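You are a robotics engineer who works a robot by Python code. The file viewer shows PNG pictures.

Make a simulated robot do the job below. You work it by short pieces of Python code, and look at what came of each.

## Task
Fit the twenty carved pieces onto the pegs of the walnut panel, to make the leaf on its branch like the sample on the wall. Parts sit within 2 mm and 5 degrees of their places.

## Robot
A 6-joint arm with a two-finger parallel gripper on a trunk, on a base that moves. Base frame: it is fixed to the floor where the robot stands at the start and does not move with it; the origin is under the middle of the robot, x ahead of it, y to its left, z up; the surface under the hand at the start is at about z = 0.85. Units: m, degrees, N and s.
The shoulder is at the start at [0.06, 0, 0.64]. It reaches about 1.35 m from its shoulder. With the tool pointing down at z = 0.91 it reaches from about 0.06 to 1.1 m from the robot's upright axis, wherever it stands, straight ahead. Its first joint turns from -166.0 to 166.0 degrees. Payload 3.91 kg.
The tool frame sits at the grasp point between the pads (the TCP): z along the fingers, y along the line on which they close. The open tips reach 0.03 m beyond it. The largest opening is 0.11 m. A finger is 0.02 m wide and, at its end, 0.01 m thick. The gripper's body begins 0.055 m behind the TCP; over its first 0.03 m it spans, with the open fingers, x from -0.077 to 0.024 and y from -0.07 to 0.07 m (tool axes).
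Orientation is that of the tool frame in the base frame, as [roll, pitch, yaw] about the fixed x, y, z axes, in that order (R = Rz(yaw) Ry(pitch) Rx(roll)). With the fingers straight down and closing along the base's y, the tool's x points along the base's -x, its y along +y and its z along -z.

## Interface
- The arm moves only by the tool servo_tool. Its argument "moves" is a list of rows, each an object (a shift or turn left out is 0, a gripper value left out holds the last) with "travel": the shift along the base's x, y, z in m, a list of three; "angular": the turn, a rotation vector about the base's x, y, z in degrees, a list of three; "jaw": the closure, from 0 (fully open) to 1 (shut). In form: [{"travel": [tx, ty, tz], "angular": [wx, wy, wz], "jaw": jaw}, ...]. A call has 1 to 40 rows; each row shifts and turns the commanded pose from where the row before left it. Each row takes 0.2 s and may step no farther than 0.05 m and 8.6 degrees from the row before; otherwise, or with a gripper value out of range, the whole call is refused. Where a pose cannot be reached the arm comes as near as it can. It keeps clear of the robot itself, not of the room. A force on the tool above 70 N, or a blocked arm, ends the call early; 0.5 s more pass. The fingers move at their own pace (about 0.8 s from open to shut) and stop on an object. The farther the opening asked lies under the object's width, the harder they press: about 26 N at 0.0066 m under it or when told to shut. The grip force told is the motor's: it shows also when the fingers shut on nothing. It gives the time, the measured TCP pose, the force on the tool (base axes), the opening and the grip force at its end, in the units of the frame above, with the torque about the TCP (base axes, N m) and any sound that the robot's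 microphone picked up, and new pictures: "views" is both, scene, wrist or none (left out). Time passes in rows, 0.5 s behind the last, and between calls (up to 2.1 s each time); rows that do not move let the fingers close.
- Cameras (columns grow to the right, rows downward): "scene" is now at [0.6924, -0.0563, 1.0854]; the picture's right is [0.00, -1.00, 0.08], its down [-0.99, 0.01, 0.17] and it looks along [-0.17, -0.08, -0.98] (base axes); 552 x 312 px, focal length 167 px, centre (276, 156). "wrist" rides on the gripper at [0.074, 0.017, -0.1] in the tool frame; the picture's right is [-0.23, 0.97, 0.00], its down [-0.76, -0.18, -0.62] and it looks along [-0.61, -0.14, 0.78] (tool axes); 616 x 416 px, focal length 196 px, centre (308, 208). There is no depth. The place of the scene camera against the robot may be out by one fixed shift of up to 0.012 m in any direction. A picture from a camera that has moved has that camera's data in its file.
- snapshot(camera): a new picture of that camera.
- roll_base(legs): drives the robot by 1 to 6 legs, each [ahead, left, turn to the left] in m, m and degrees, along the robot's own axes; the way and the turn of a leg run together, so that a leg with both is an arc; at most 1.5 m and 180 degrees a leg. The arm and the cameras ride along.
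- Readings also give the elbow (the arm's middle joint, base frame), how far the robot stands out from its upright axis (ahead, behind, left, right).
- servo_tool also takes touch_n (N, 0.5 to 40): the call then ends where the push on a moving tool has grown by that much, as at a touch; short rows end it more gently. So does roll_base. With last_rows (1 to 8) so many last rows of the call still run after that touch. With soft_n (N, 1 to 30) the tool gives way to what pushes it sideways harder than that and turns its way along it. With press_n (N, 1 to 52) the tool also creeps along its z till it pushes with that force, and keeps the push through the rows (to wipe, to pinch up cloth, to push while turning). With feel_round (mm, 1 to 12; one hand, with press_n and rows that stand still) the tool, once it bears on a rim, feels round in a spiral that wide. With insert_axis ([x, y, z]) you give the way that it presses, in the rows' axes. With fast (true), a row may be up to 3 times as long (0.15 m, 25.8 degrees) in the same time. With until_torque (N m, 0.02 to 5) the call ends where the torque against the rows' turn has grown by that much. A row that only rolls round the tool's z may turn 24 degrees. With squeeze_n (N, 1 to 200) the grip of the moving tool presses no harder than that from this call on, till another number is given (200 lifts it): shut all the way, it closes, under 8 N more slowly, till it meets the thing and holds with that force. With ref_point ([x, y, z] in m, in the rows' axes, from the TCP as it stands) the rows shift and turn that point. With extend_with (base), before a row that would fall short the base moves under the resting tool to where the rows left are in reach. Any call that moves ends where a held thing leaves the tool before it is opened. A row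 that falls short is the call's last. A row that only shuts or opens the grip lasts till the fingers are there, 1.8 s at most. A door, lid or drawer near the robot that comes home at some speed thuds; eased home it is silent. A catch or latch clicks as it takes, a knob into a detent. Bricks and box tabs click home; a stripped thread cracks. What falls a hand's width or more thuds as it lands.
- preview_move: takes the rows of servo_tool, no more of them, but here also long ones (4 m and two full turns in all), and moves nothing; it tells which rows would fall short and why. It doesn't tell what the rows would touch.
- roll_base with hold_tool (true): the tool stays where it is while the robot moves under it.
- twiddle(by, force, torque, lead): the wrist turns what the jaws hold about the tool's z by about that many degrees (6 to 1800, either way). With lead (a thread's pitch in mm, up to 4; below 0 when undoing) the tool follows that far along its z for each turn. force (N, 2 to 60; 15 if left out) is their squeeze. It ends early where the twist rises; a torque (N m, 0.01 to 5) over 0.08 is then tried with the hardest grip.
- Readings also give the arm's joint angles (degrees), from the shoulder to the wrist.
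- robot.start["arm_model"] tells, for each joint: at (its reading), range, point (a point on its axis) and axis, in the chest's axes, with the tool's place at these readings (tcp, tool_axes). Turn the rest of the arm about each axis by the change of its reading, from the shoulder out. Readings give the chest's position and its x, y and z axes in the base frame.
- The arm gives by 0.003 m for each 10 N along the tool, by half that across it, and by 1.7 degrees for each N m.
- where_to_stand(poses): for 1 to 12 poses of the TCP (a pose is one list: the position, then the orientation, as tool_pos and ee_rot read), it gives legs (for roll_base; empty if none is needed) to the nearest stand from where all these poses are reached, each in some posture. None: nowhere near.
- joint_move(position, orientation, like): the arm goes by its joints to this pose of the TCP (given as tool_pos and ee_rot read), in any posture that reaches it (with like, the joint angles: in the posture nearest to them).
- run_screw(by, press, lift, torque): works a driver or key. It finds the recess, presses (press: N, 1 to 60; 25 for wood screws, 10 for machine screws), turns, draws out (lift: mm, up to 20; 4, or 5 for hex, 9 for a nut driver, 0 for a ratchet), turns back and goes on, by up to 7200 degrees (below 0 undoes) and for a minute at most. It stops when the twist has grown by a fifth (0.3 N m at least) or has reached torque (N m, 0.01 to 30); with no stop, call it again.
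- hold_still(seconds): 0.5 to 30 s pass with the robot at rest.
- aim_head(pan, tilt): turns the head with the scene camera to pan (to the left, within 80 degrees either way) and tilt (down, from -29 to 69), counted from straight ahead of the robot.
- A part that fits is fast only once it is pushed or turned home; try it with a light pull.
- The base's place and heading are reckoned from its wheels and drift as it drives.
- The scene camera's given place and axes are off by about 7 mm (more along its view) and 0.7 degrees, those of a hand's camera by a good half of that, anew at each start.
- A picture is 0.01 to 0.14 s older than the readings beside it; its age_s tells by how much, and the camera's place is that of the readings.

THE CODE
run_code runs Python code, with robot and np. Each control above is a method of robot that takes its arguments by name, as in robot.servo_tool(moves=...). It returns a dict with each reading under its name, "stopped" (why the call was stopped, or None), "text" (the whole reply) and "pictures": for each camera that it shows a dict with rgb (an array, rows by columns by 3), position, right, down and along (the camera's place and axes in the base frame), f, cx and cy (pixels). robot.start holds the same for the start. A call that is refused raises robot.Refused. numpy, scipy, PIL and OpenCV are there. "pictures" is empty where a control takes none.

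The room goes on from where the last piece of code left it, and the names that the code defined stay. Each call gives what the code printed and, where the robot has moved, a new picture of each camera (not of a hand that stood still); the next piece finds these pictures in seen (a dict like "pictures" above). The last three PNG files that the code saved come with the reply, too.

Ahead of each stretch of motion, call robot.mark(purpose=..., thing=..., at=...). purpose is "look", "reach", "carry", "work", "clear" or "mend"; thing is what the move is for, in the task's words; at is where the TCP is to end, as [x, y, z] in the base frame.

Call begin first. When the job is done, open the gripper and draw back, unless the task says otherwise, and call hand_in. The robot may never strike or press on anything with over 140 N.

Request:
begin()

```text
The code runs in /workdir/runs/start0.
clock: 0.0
tool_pos: [0.6013, -0.0476, 1.0679]
ee_rot: [179.9, -0.2, 180.0]
contact_force: [-0.2, 0.1, -0.5]
wrist_torque: [0.03, 0.03, 0.01]
grip_width: 0.1099
grasp_force: 0.1
joint angles: [5.0, -5.2, 0.0, 95.8, 0.0, 89.3, -5.0]
elbow: [0.0529, 0.0008, 1.2333]
robot x, y, heading: [-0.002, 0.0019, 0.0]
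stands out: [0.722, 0.305, 0.305, 0.305]
chest position: [0.0618, 0.0001, 0.639]
chest axes: [[1.0, 0.0, -0.0026], [0.0, 1.0, 0.0001], [0.0026, -0.0001, 1.0]]
head pan, tilt: [-4.7, 9.8]
at 0 s; pictures: scene, wrist
```

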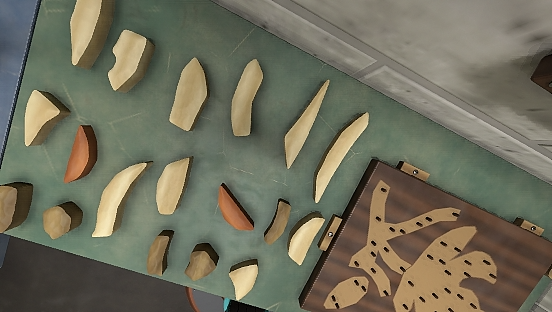

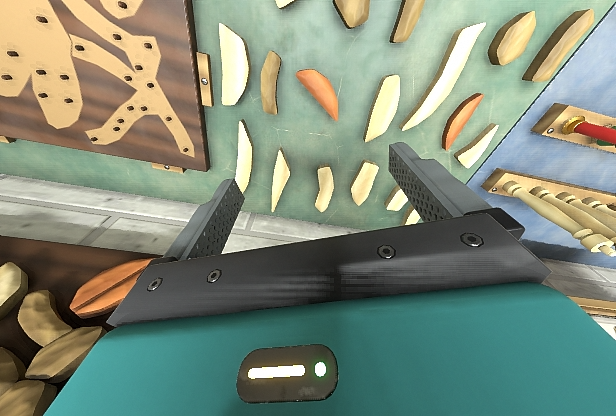

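```python
import numpy as np, cv2, os
from PIL import Image
s=robot.start
for k,v in s.items():
    if k!='pictures': print(k, v)
for c,p in s['pictures'].items():
    print(c,{k:(v if k!='rgb' else v.shape) for k,v in p.items()})
def up(p,name,k=3,box=None):
    im=Image.fromarray(p['rgb'] if isinstance(p,dict) else p)
    if box: im=im.crop(box)
    im=im.resize((int(im.width*k),int(im.height*k)),Image.BICUBIC); im.save(name)
up(s['pictures']['scene'],'s0.png',3); up(s['pictures']['wrist'],'w0.png',2.5)
print([m for m in dir(robot) if not m.startswith('_')])
```

```text
stopped None
text clock: 0.0
tool_pos: [0.6013, -0.0476, 1.0679]
ee_rot: [179.9, -0.2, 180.0]
contact_force: [-0.2, 0.1, -0.5]
wrist_torque: [0.03, 0.03, 0.01]
grip_width: 0.1099
grasp_force: 0.1
joint angles: [5.0, -5.2, 0.0, 95.8, 0.0, 89.3, -5.0]
elbow: [0.0529, 0.0008, 1.2333]
robot x, y, heading: [-0.002, 0.0019, 0.0]
stands out: [0.722, 0.305, 0.305, 0.305]
chest position: [0.0618, 0.0001, 0.639]
chest axes: [[1.0, 0.0, -0.0026], [0.0, 1.0, 0.0001], [0.0026, -0.0001, 1.0]]
head pan, tilt: [-4.7, 9.8]
clock 0.0
tool_pos [0.6013, -0.0476, 1.0679]
ee_rot [179.9, -0.2, 180.0]
contact_force [-0.2, 0.1, -0.5]
wrist_torque [0.03, 0.03, 0.01]
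grip_width 0.1099
grasp_force 0.1
joint angles [5.0, -5.2, 0.0, 95.8, 0.0, 89.3, -5.0]
elbow [0.0529, 0.0008, 1.2333]
robot x, y, heading [-0.002, 0.0019, 0.0]
stands out [0.722, 0.305, 0.305, 0.305]
chest position [0.0618, 0.0001, 0.639]
chest axes [[1.0, 0.0, -0.0026], [0.0, 1.0, 0.0001], [0.0026, -0.0001, 1.0]]
head pan, tilt [-4.7, 9.8]
arm_model {'at': [4.98, -5.16, 0.0, 95.76, 0.01, 89.3, -4.98], 'range': [[-164.0, 164.0], [-84.0, 118.0], [0.0, 0.0], [2.0, 147.0], [-164.0, 164.0], [-115.0, 115.0], [-172.0, 172.0]], 'point': [[-0.0013, 0.0001, -0.1493], [-0.0017, 0.0001, 0.0007], [-0.018, 0.0015, 0.1778], [-0.0104, 0.0008, 0.5952], [0.1644, -0.0144, 0.64], [0.5351, -0.0468, 0.6371], [0.5354, -0.0468, 0.5671]], 'axis': [[0.0026, -0.0001, -1.0], [0.0869, 0.9962, 0.0001], [0.0, 0.0, 0.0], [0.0869, 0.9962, 0.0001], [0.9962, -0.0869, -0.008], [0.0869, 0.9962, 0.0002], [0.0043, -0.0002, -1.0]], 'slides': [False, False, False, False, False, False, False], 'tcp': [0.536, -0.0468, 0.4321], 'tool_axes': [[-1.0, 0.0001, -0.0043], [0.0001, 1.0, -0.0002], [0.0043, -0.0002, -1.0]]}
scene {'position': array([ 0.6924, -0.0563,  1.0854]), 'right': array([ 0.    , -0.9967,  0.0811]), 'down': array([-0.9853,  0.0139,  0.1703]), 'along': array([-0.1708, -0.0799, -0.9821]), 'f': 167.3, 'cx': 276.0, 'cy': 156.0, 'age_s': 0.027, 'rgb': (312, 552, 3)}
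wrist {'position': array([ 0.5279, -0.0298,  1.1676]), 'right': array([2.288e-01, 9.734e-01, 8.000e-04]), 'down': array([ 0.7624, -0.1798,  0.6215]), 'along': array([ 0.6052, -0.1417, -0.7834]), 'f': 195.5, 'cx': 308.0, 'cy': 208.0, 'age_s': 0.022, 'rgb': (416, 616, 3)}
['Refused', 'start']
at 0 s; pictures: s0.png, w0.png
```

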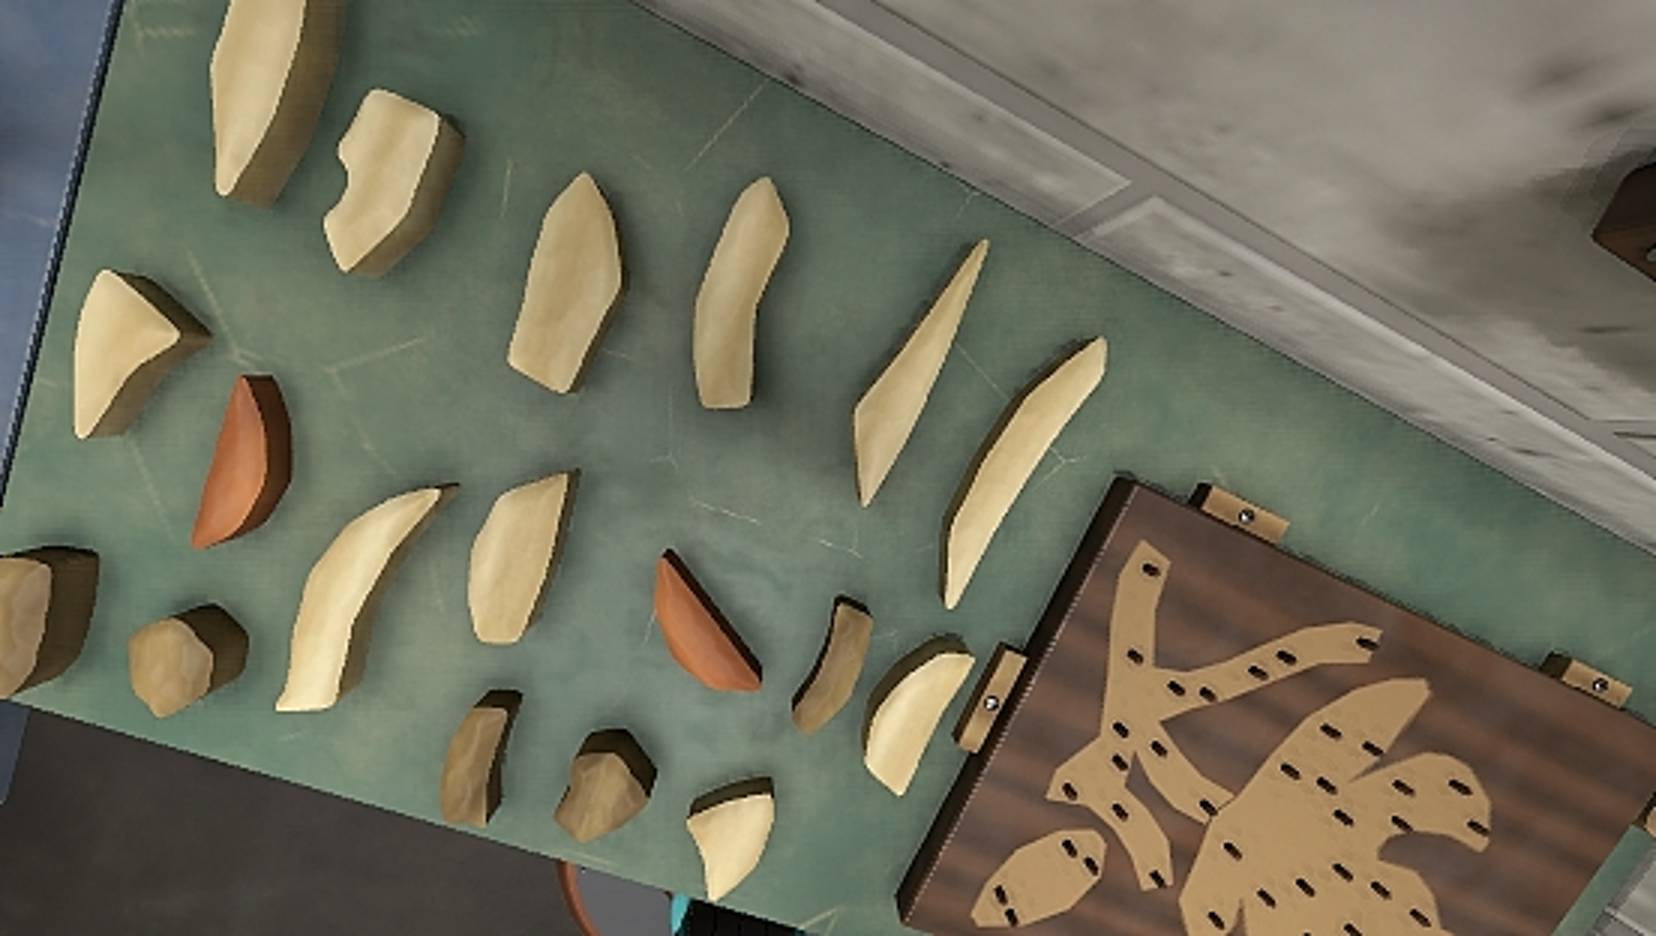

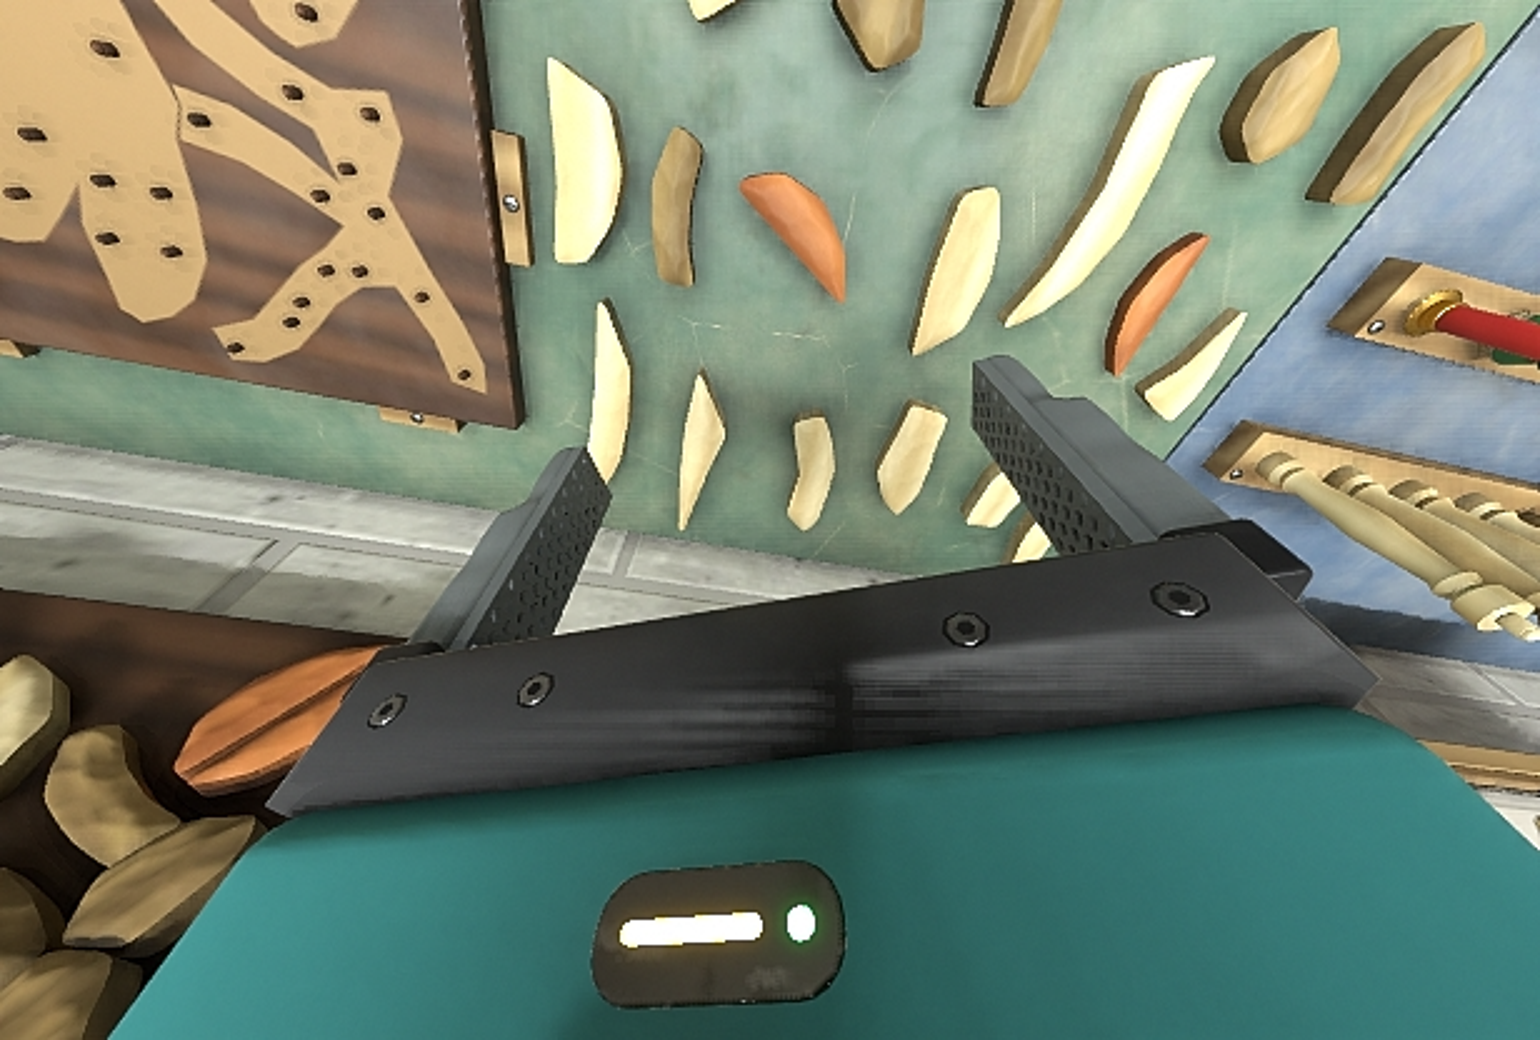

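```python
import time, pickle
PICS={}
def keep(name,p):
    PICS[name]={k:(np.array(v) if not np.isscalar(v) else v) for k,v in p.items()}
    pickle.dump(PICS[name],open('pic_%s.pkl'%name,'wb'))
keep('s0',s['pictures']['scene']); keep('w0',s['pictures']['wrist'])
def proj(p,X):
    X=np.asarray(X,float); d=X-p['position']
    z=d@p['along']; return np.stack([p['cx']+p['f']*(d@p['right'])/z,p['cy']+p['f']*(d@p['down'])/z],-1)
def ray(p,uv):
    uv=np.asarray(uv,float)
    return p['along']+((uv[...,0:1]-p['cx'])/p['f'])*p['right']+((uv[...,1:2]-p['cy'])/p['f'])*p['down']
def onz(p,uv,z):
    r=ray(p,uv); t=(z-p['position'][2])/r[...,2:3]; return p['position']+t*r
p=PICS['s0']
print(onz(p,[[215,0],[552,185],[374,158],[298,305],[38,0],[0,165],[0,232],[270,310]],0.85).round(3))
robot.mark(purpose='look',thing='walnut panel',at=s['tool_pos'])
r=robot.aim_head(pan=-40,tilt=10)
print(r['text']); keep('s1',r['pictures']['scene']); print({k:v for k,v in PICS['s1'].items() if k!='rgb'})
up(PICS['s1'],'s1.png',3)
```

```text
[[ 0.843 -0.002  0.85 ]
 [ 0.594 -0.551  0.85 ]
 [ 0.646 -0.224  0.85 ]
 [ 0.391 -0.113  0.85 ]
 [ 0.833  0.192  0.85 ]
 [ 0.645  0.277  0.85 ]
 [ 0.552  0.3    0.85 ]
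 [ 0.386 -0.065  0.85 ]]
clock: 1.4
tool_pos: [0.6014, -0.0478, 1.0678]
ee_rot: [179.9, -0.2, 180.0]
contact_force: [0.1, 0.4, -0.2]
wrist_torque: [0.01, 0.01, -0.05]
grip_width: 0.1099
grasp_force: 0.1
joint angles: [5.0, -5.1, 0.0, 95.7, 0.0, 89.3, -5.0]
elbow: [0.0529, 0.0008, 1.2333]
robot x, y, heading: [-0.002, 0.0019, 0.0]
stands out: [0.723, 0.305, 0.305, 0.305]
chest position: [0.0618, 0.0001, 0.639]
chest axes: [[1.0, 0.0, -0.0026], [0.0, 1.0, 0.0001], [0.0026, -0.0001, 1.0]]
head pan, tilt: [-40.1, 9.9]
{'position': array([ 0.6923, -0.12  ,  1.1112]), 'right': array([ 0.0011, -0.7654,  0.6435]), 'down': array([-0.9848,  0.1111,  0.1338]), 'along': array([-0.1738, -0.6338, -0.7537]), 'f': 167.3, 'cx': 276.0, 'cy': 156.0, 'age_s': 0.035}
at 1 s; pictures: scene, wrist, s1.png
```

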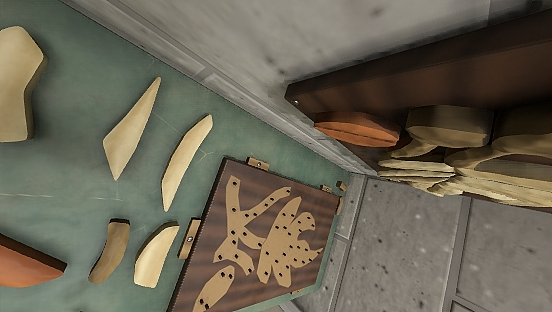

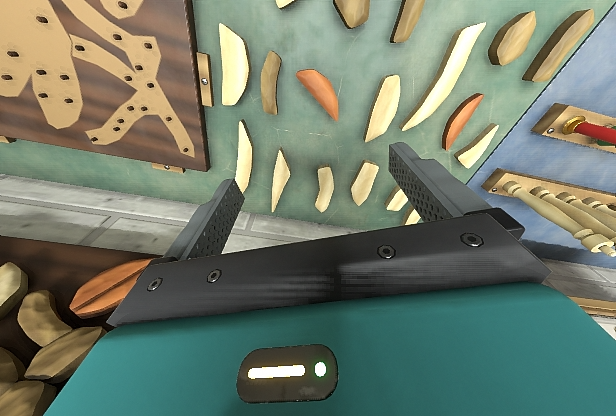

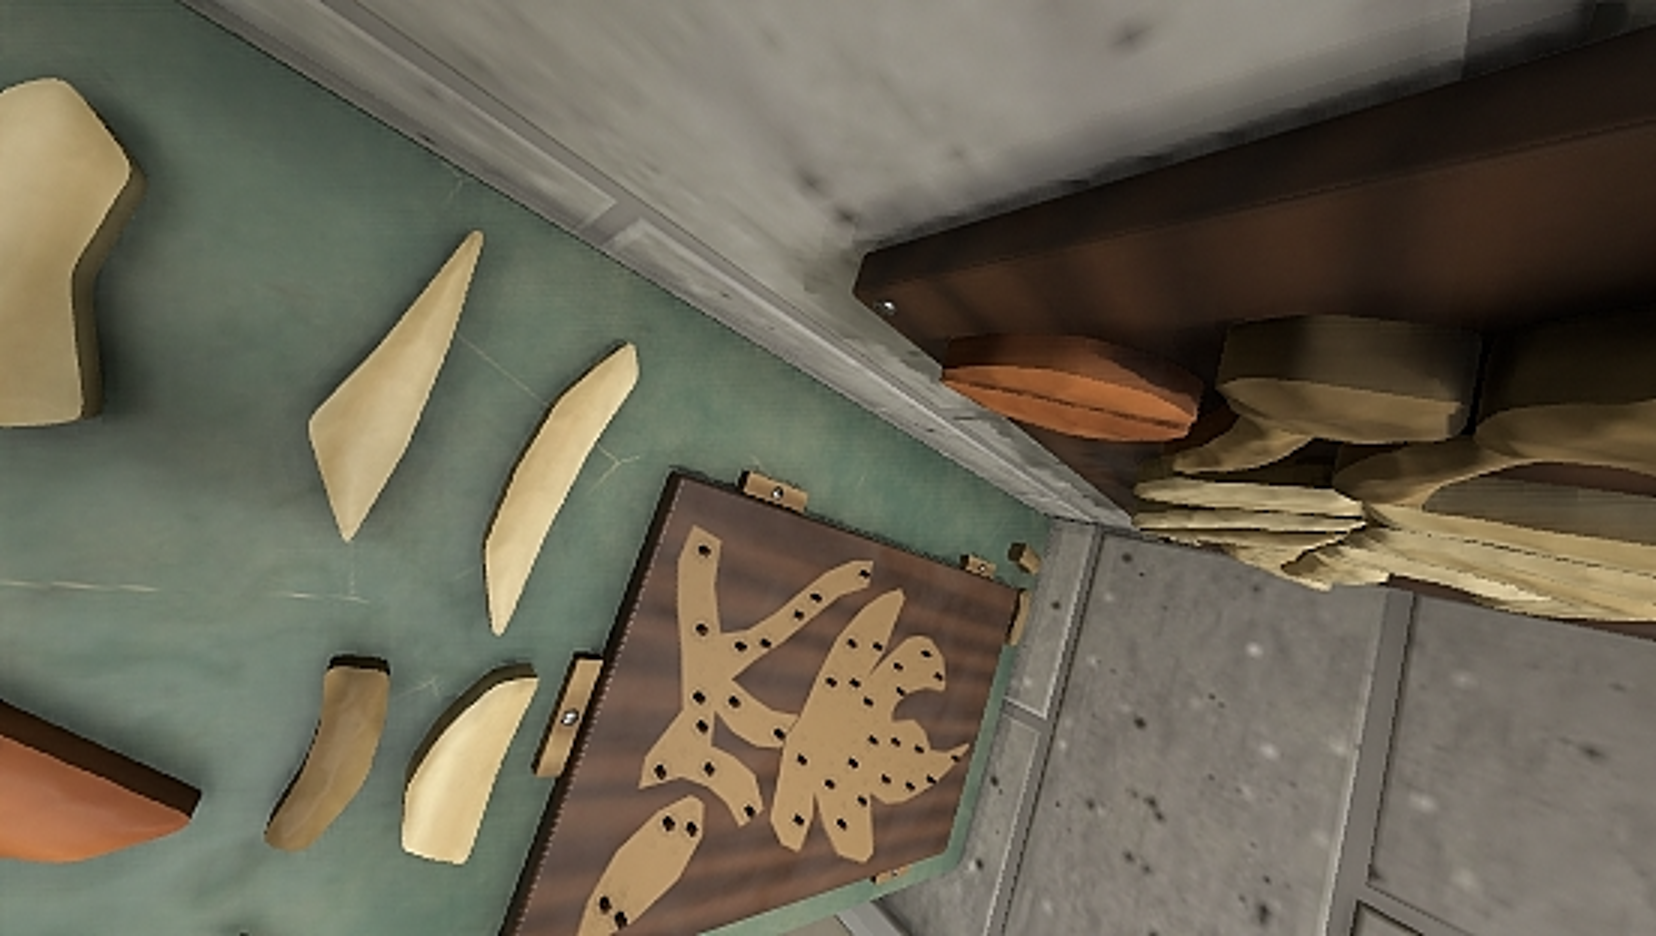

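```python
def head(name,pan,tilt,k=3):
    r=robot.aim_head(pan=pan,tilt=tilt)
    keep(name,r['pictures']['scene']); P=PICS[name]; P['pantilt']=np.array(r['head pan, tilt'])
    print(name,r['head pan, tilt'],P['position'],P['along'],P['age_s'])
    up(P,name+'.png',k); return r
robot.mark(purpose='look',thing='carved pieces and walnut panel',at=s['tool_pos'])
head('s2',-62,38); head('s3',-5,42); head('s4',35,10)
```

```text
s2 [-62.0, 38.0] [ 0.6386 -0.1375  1.1496] [-0.6164 -0.6954 -0.3694] 0.031
s3 [-45.3, 39.1] [ 0.6366 -0.1193  1.1265] [-0.6321 -0.5515 -0.5444] 0.029
s4 [35.0, 10.1] [0.692  0.0173 1.1051] [-0.1765  0.5645 -0.8064] 0.03
at 6 s; pictures: scene, wrist, s2.png, s3.png, s4.png
```

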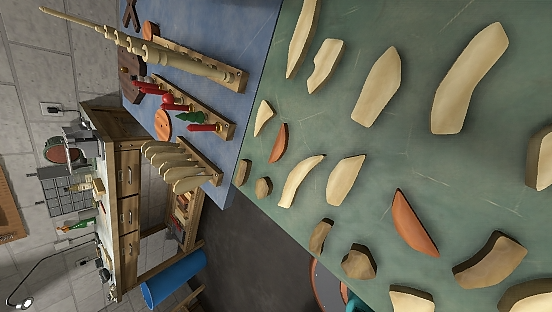

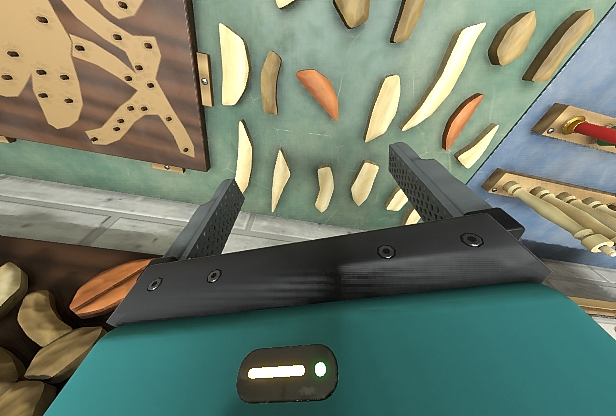

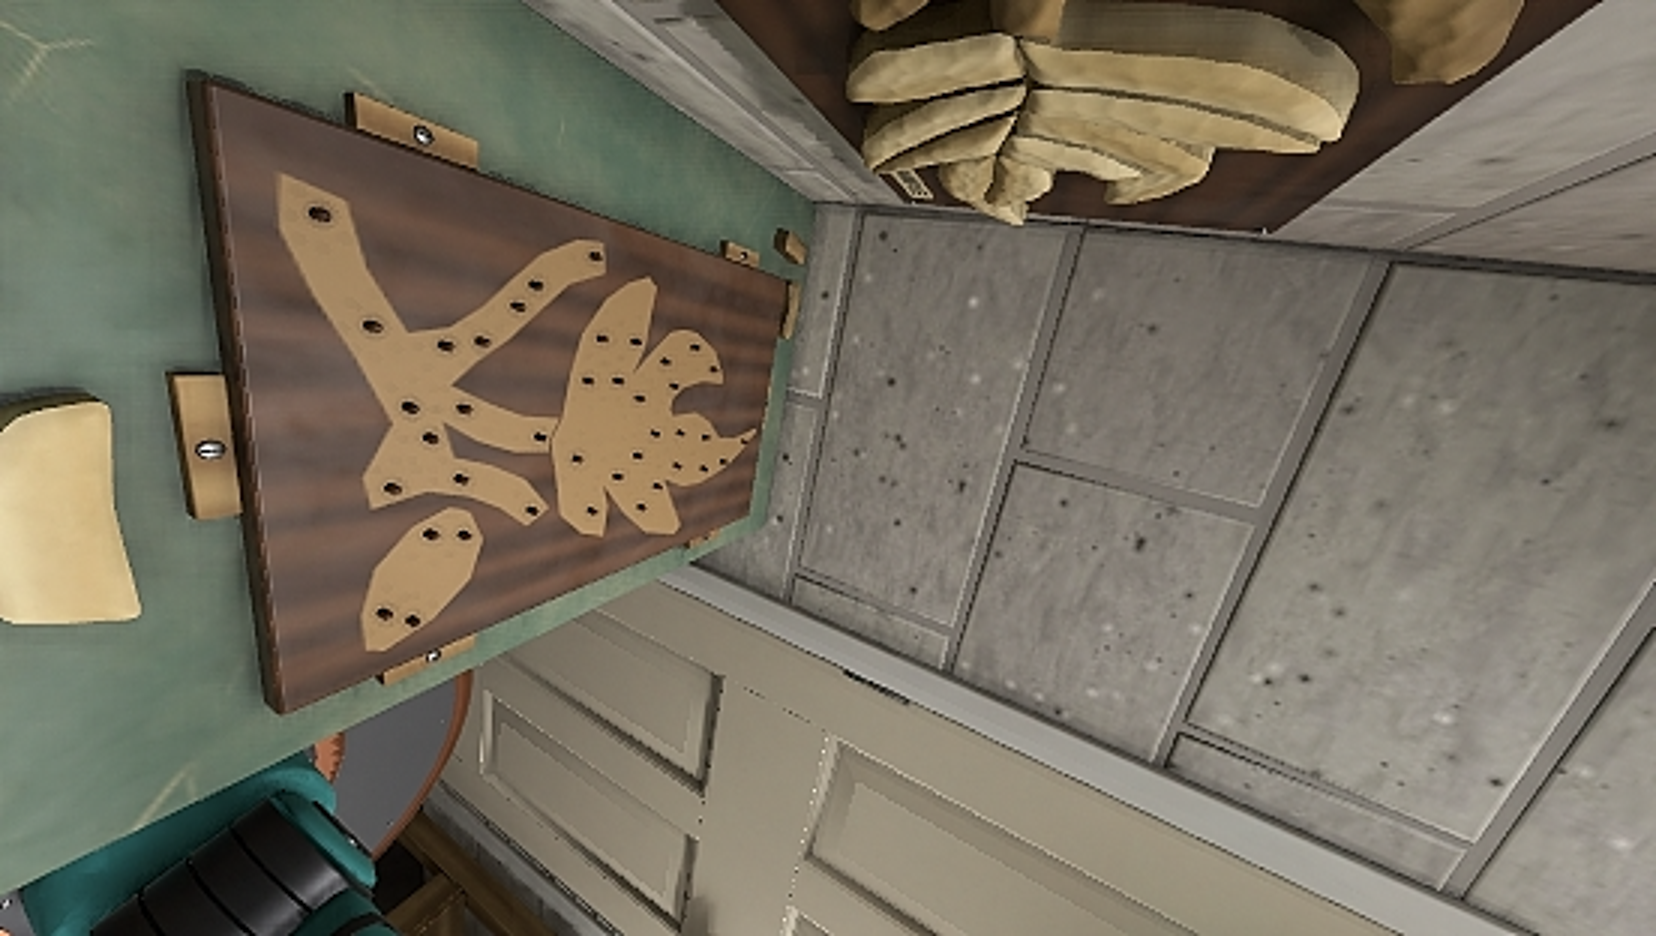

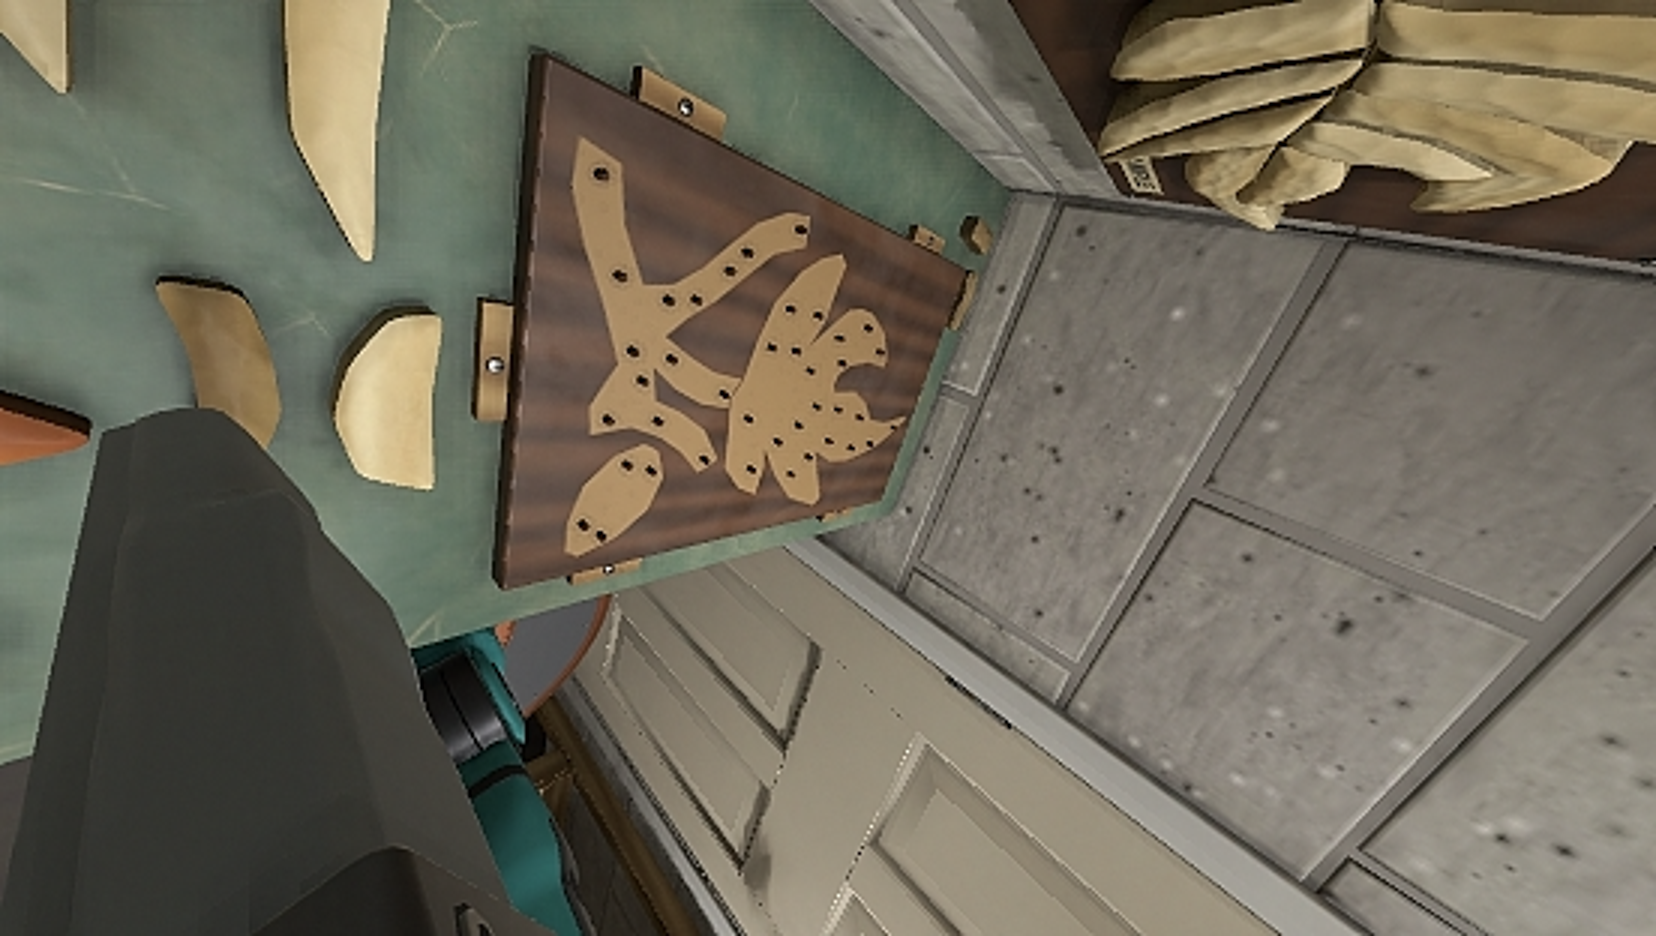

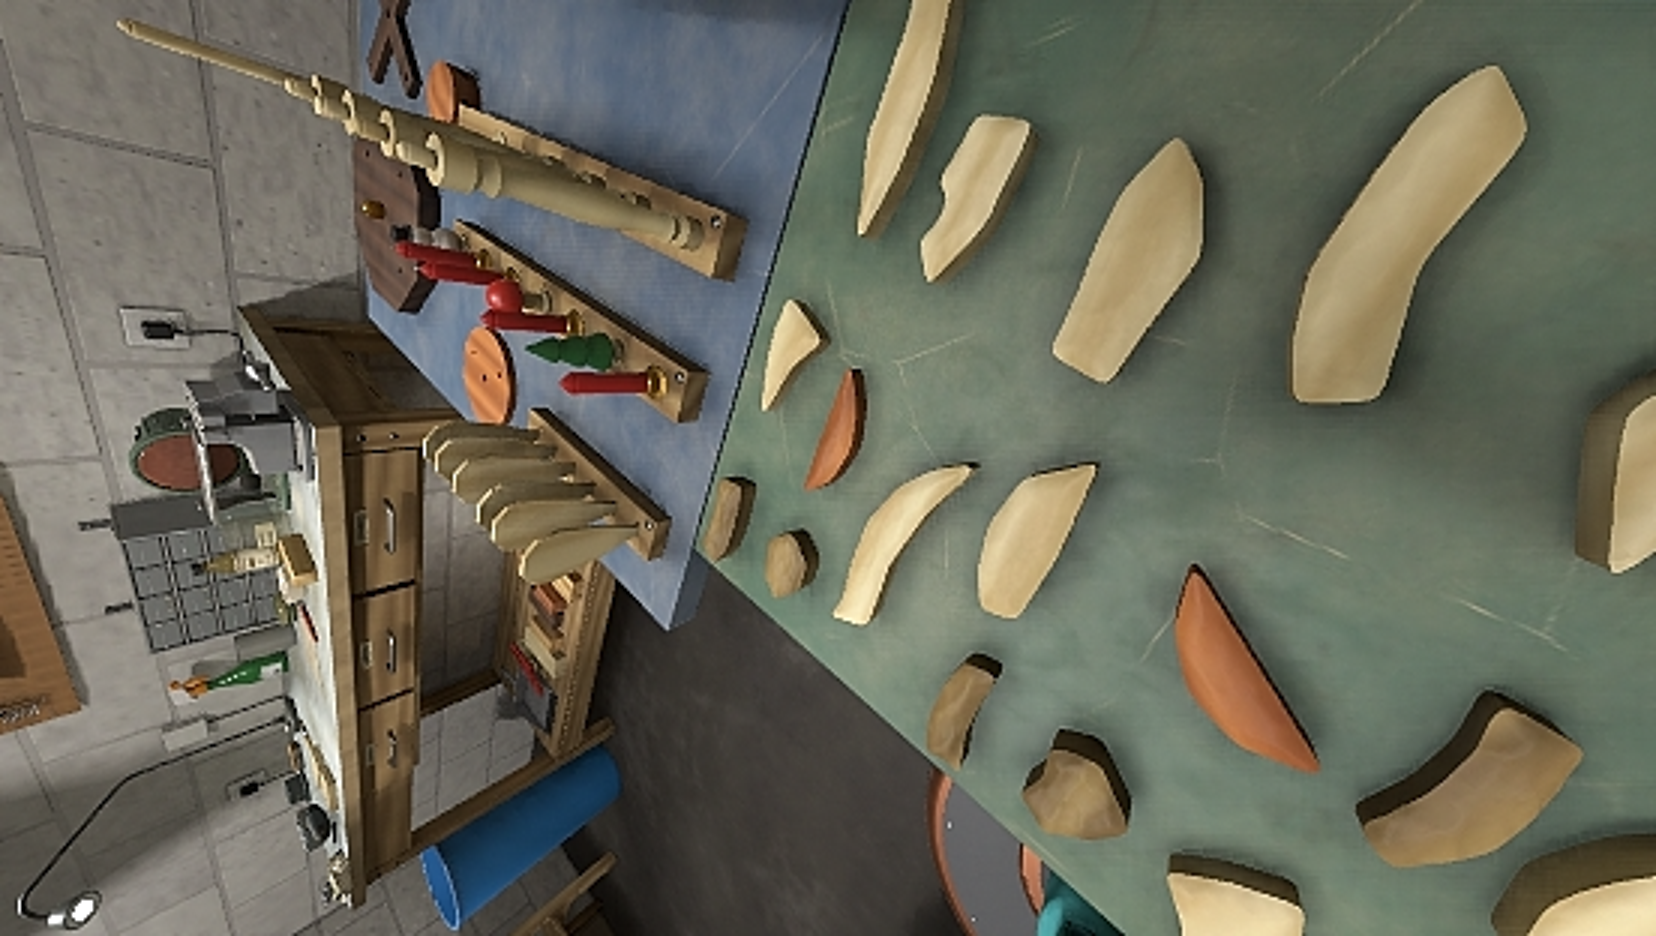

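```python
TH=np.radians(-24.4); ea=np.array([np.cos(TH),np.sin(TH),0]); eb=np.array([-np.sin(TH),np.cos(TH),0])
def ortho(p,z,a0,a1,b0,b1,res=0.001,interp=cv2.INTER_CUBIC):
    # rows: a decreasing ; cols: b decreasing
    A,B=np.meshgrid(np.arange(a1,a0,-res),np.arange(b1,b0,-res),indexing='ij')
    X=A[...,None]*ea+B[...,None]*eb+np.array([0,0,z])
    uv=proj(p,X).astype(np.float32)
    bad=((X-p['position'])@p['along'])<0.01
    uv[bad]=-100
    return cv2.remap(p['rgb'],uv[...,0]-0.5,uv[...,1]-0.5,interp)
ims=[ortho(PICS[n],0.87,0.35,0.85,-0.45,0.6,0.0008) for n in ['s0','s1','s2']]
Image.fromarray(np.vstack(ims)).save('o.png')
print(robot.preview_move(moves=[{'travel':[0.15,0,0]}])['text'])
print(robot.preview_move(moves=[{'travel':[0.1,0,-0.15]}])['text'])
print(robot.preview_move(moves=[{'travel':[-0.15,-0.3,-0.05]}])['text'])
```

```text
every row is in reach
every row is in reach
every row is in reach
at 6 s; pictures: scene, wrist, o.png
```

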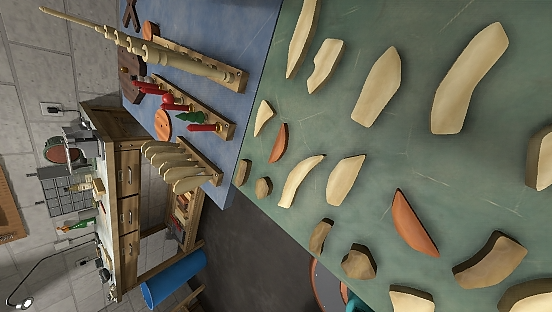

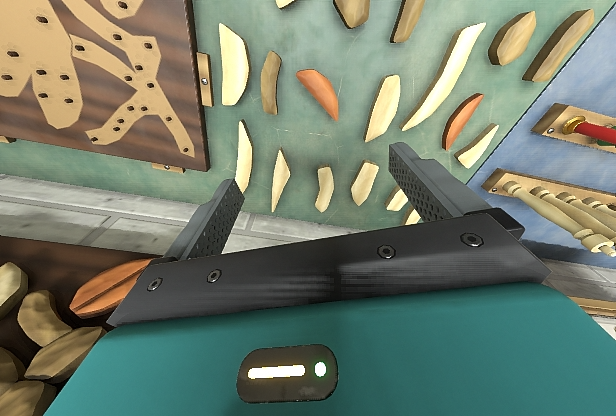

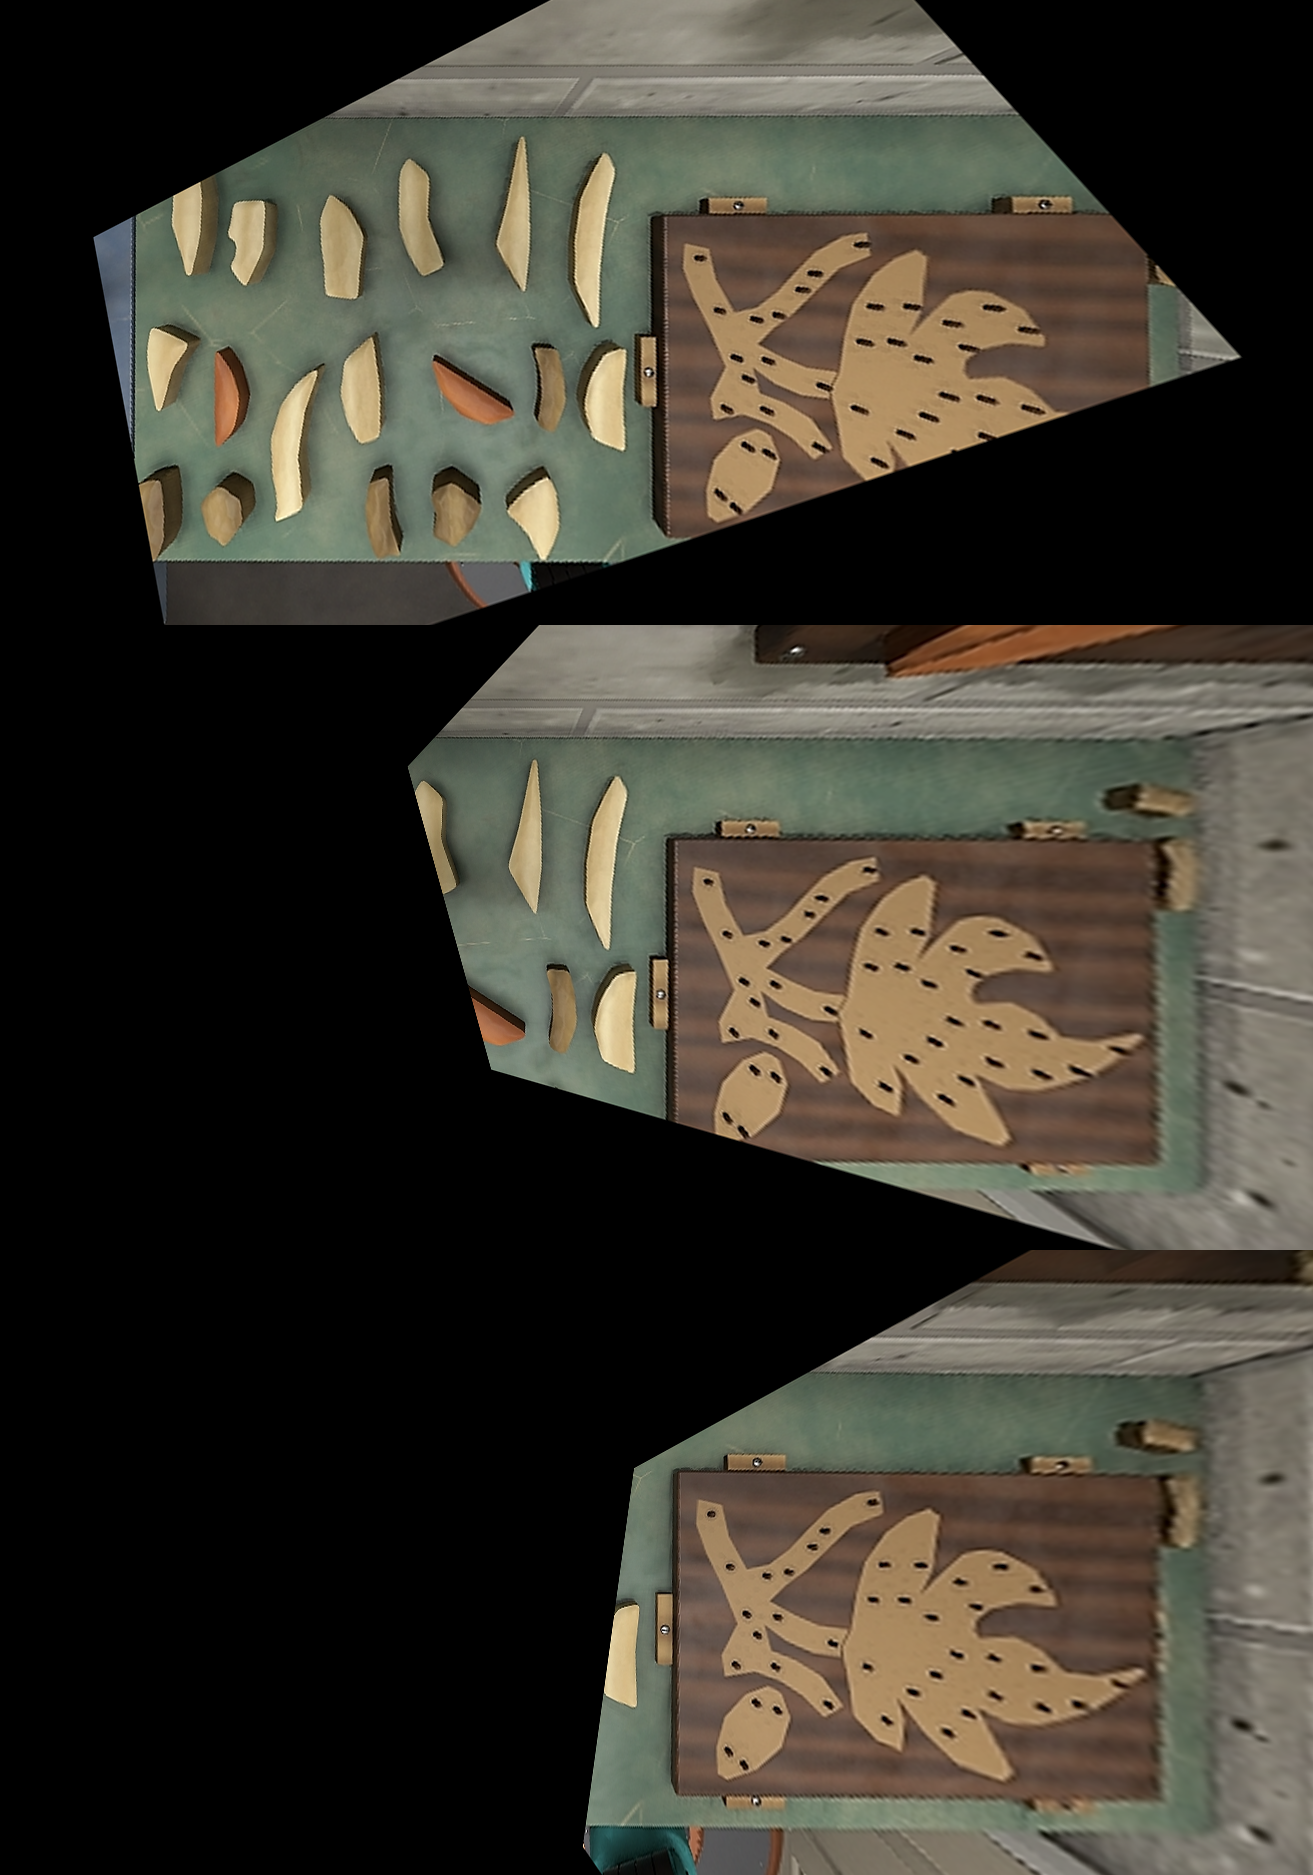

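```python
from scipy.spatial.transform import Rotation as Rot, Slerp
ez=np.array([0,0,1.])
def T2B(a,b,z): return a*ea+b*eb+z*ez
def B2T(X): X=np.asarray(X); return np.stack([X@ea,X@eb,X@ez],-1)
def Rtool(psi,lean=None):
    # psi: yaw in table frame (0: tool x = -a, fingers close along b)
    R=Rot.from_euler('z',np.degrees(TH)+psi,degrees=True)*Rot.from_euler('xyz',[180,0,180],degrees=True)
    return R if lean is None else Rot.from_rotvec(np.radians(lean))*R
LAST={'r':s}
def cur():
    r=LAST['r']; return np.array(r['tool_pos']),Rot.from_euler('xyz',r['ee_rot'],degrees=True)
def brief(r):
    p=B2T(r['tool_pos']); R=Rot.from_euler('xyz',r['ee_rot'],degrees=True); M=R.as_matrix()
    psi=np.degrees(np.arctan2(-M[:,0]@eb,-M[:,0]@ea))
    print('t',r['clock'],'abz',p.round(4),'psi %.1f'%psi,'rp',r['ee_rot'][:2],'F',r['contact_force'],'T',r['wrist_torque'],'w',r['grip_width'],'g',r['grasp_force'],'stop',r['stopped'],'J',r['joint angles'],'out',r['stands out'][0])
    for l in r['text'].split('\n'):
        if l.split(':')[0] not in ('clock','tool_pos','ee_rot','contact_force','wrist_torque','grip_width','grasp_force','joint angles','elbow','robot x, y, heading','stands out','chest position','chest axes','head pan, tilt'): print('   >',l)
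def rows_line(p0,R0,p1,R1,v=0.04,w=7.5,jaw=None):
    d=p1-p0; rv=(R1*R0.inv()).as_rotvec(degrees=True)
    n=int(np.ceil(max(np.linalg.norm(d)/v,np.linalg.norm(rv)/w,1)))+2
    wts=np.minimum(1,np.minimum(np.arange(1,n+1),np.arange(n,0,-1))/2.5); wts/=wts.sum()
    rows=[{'travel':(d*k).tolist(),'angular':(rv*k).tolist()} for k in wts]
    if jaw is not None:
        for x in rows: x['jaw']=jaw
    return rows
def servo(rows,**kw):
    r=robot.servo_tool(moves=rows,**kw); LAST['r']=r; brief(r); return r
def keepall(name,r):
    for c,p in r['pictures'].items():
        n=c[0]+name; keep(n,p); PICS[n]['tp']=np.array(r['tool_pos']); PICS[n]['rpy']=np.array(r['ee_rot']); PICS[n]['pantilt']=np.array(r['head pan, tilt']); PICS[n]['J']=np.array(r['joint angles']); PICS[n]['gw']=r['grip_width']
        pickle.dump(PICS[n],open('pic_%s.pkl'%n,'wb'))
r=robot.aim_head(pan=0,tilt=10); LAST['r']=r; keepall('5',r); brief(r)
print(B2T(r['tool_pos']))
tg=T2B(0.50,0.0,1.03)
robot.mark(purpose='look',thing='pegs of the walnut panel',at=tg.tolist())
r=servo(rows_line(*cur(),tg,Rtool(0)),views='both'); keepall('6',r)
print(r['text']); print(PICS['s6']['position'],PICS['s6']['along'],PICS['s6']['right'])
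up(PICS['s6'],'a.png',3); up(PICS['w6'],'b.png',2.5)
```

```text
t 7.6 abz [0.5674 0.2049 1.0678] psi 24.4 rp [179.9, -0.2] F [0.1, -1.1, -0.4] T [0.0, 0.0, -0.03] w 0.1099 g 0.0 stop None J [5.0, -5.1, 0.0, 95.7, 0.0, 89.3, -5.0] out 0.723
[0.56743155 0.20491033 1.0678    ]
t 10.3 abz [4.9940e-01 5.0000e-04 1.0298e+00] psi 0.1 rp [179.8, 0.2] F [-0.1, 0.5, 0.0] T [-0.02, 0.03, -0.03] w 0.1099 g 0.1 stop None J [27.7, -14.8, 0.0, 108.5, 0.1, 86.1, -3.4] out 0.578
   > joints allow a turn about the tool's z of: [170.0, -170.0]
clock: 10.3
tool_pos: [0.455, -0.2058, 1.0298]
ee_rot: [179.8, 0.2, 155.7]
contact_force: [-0.1, 0.5, 0.0]
wrist_torque: [-0.02, 0.03, -0.03]
grip_width: 0.1099
grasp_force: 0.1
joint angles: [27.7, -14.8, 0.0, 108.5, 0.1, 86.1, -3.4]
elbow: [-0.0332, 0.0496, 1.2251]
joints allow a turn about the tool's z of: [170.0, -170.0]
robot x, y, heading: [-0.002, 0.0019, 0.0]
stands out: [0.578, 0.305, 0.305, 0.305]
chest position: [0.0602, -0.0004, 0.6394]
chest axes: [[1.0, 0.0, -0.0016], [0.0, 1.0, 0.0004], [0.0016, -0.0004, 1.0]]
head pan, tilt: [0.1, 10.1]
[ 0.5366 -0.2431  1.0469] [-0.1558  0.0742 -0.985 ] [-0.4121 -0.9111 -0.0035]
at 10 s; pictures: scene, wrist, a.png, b.png
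```

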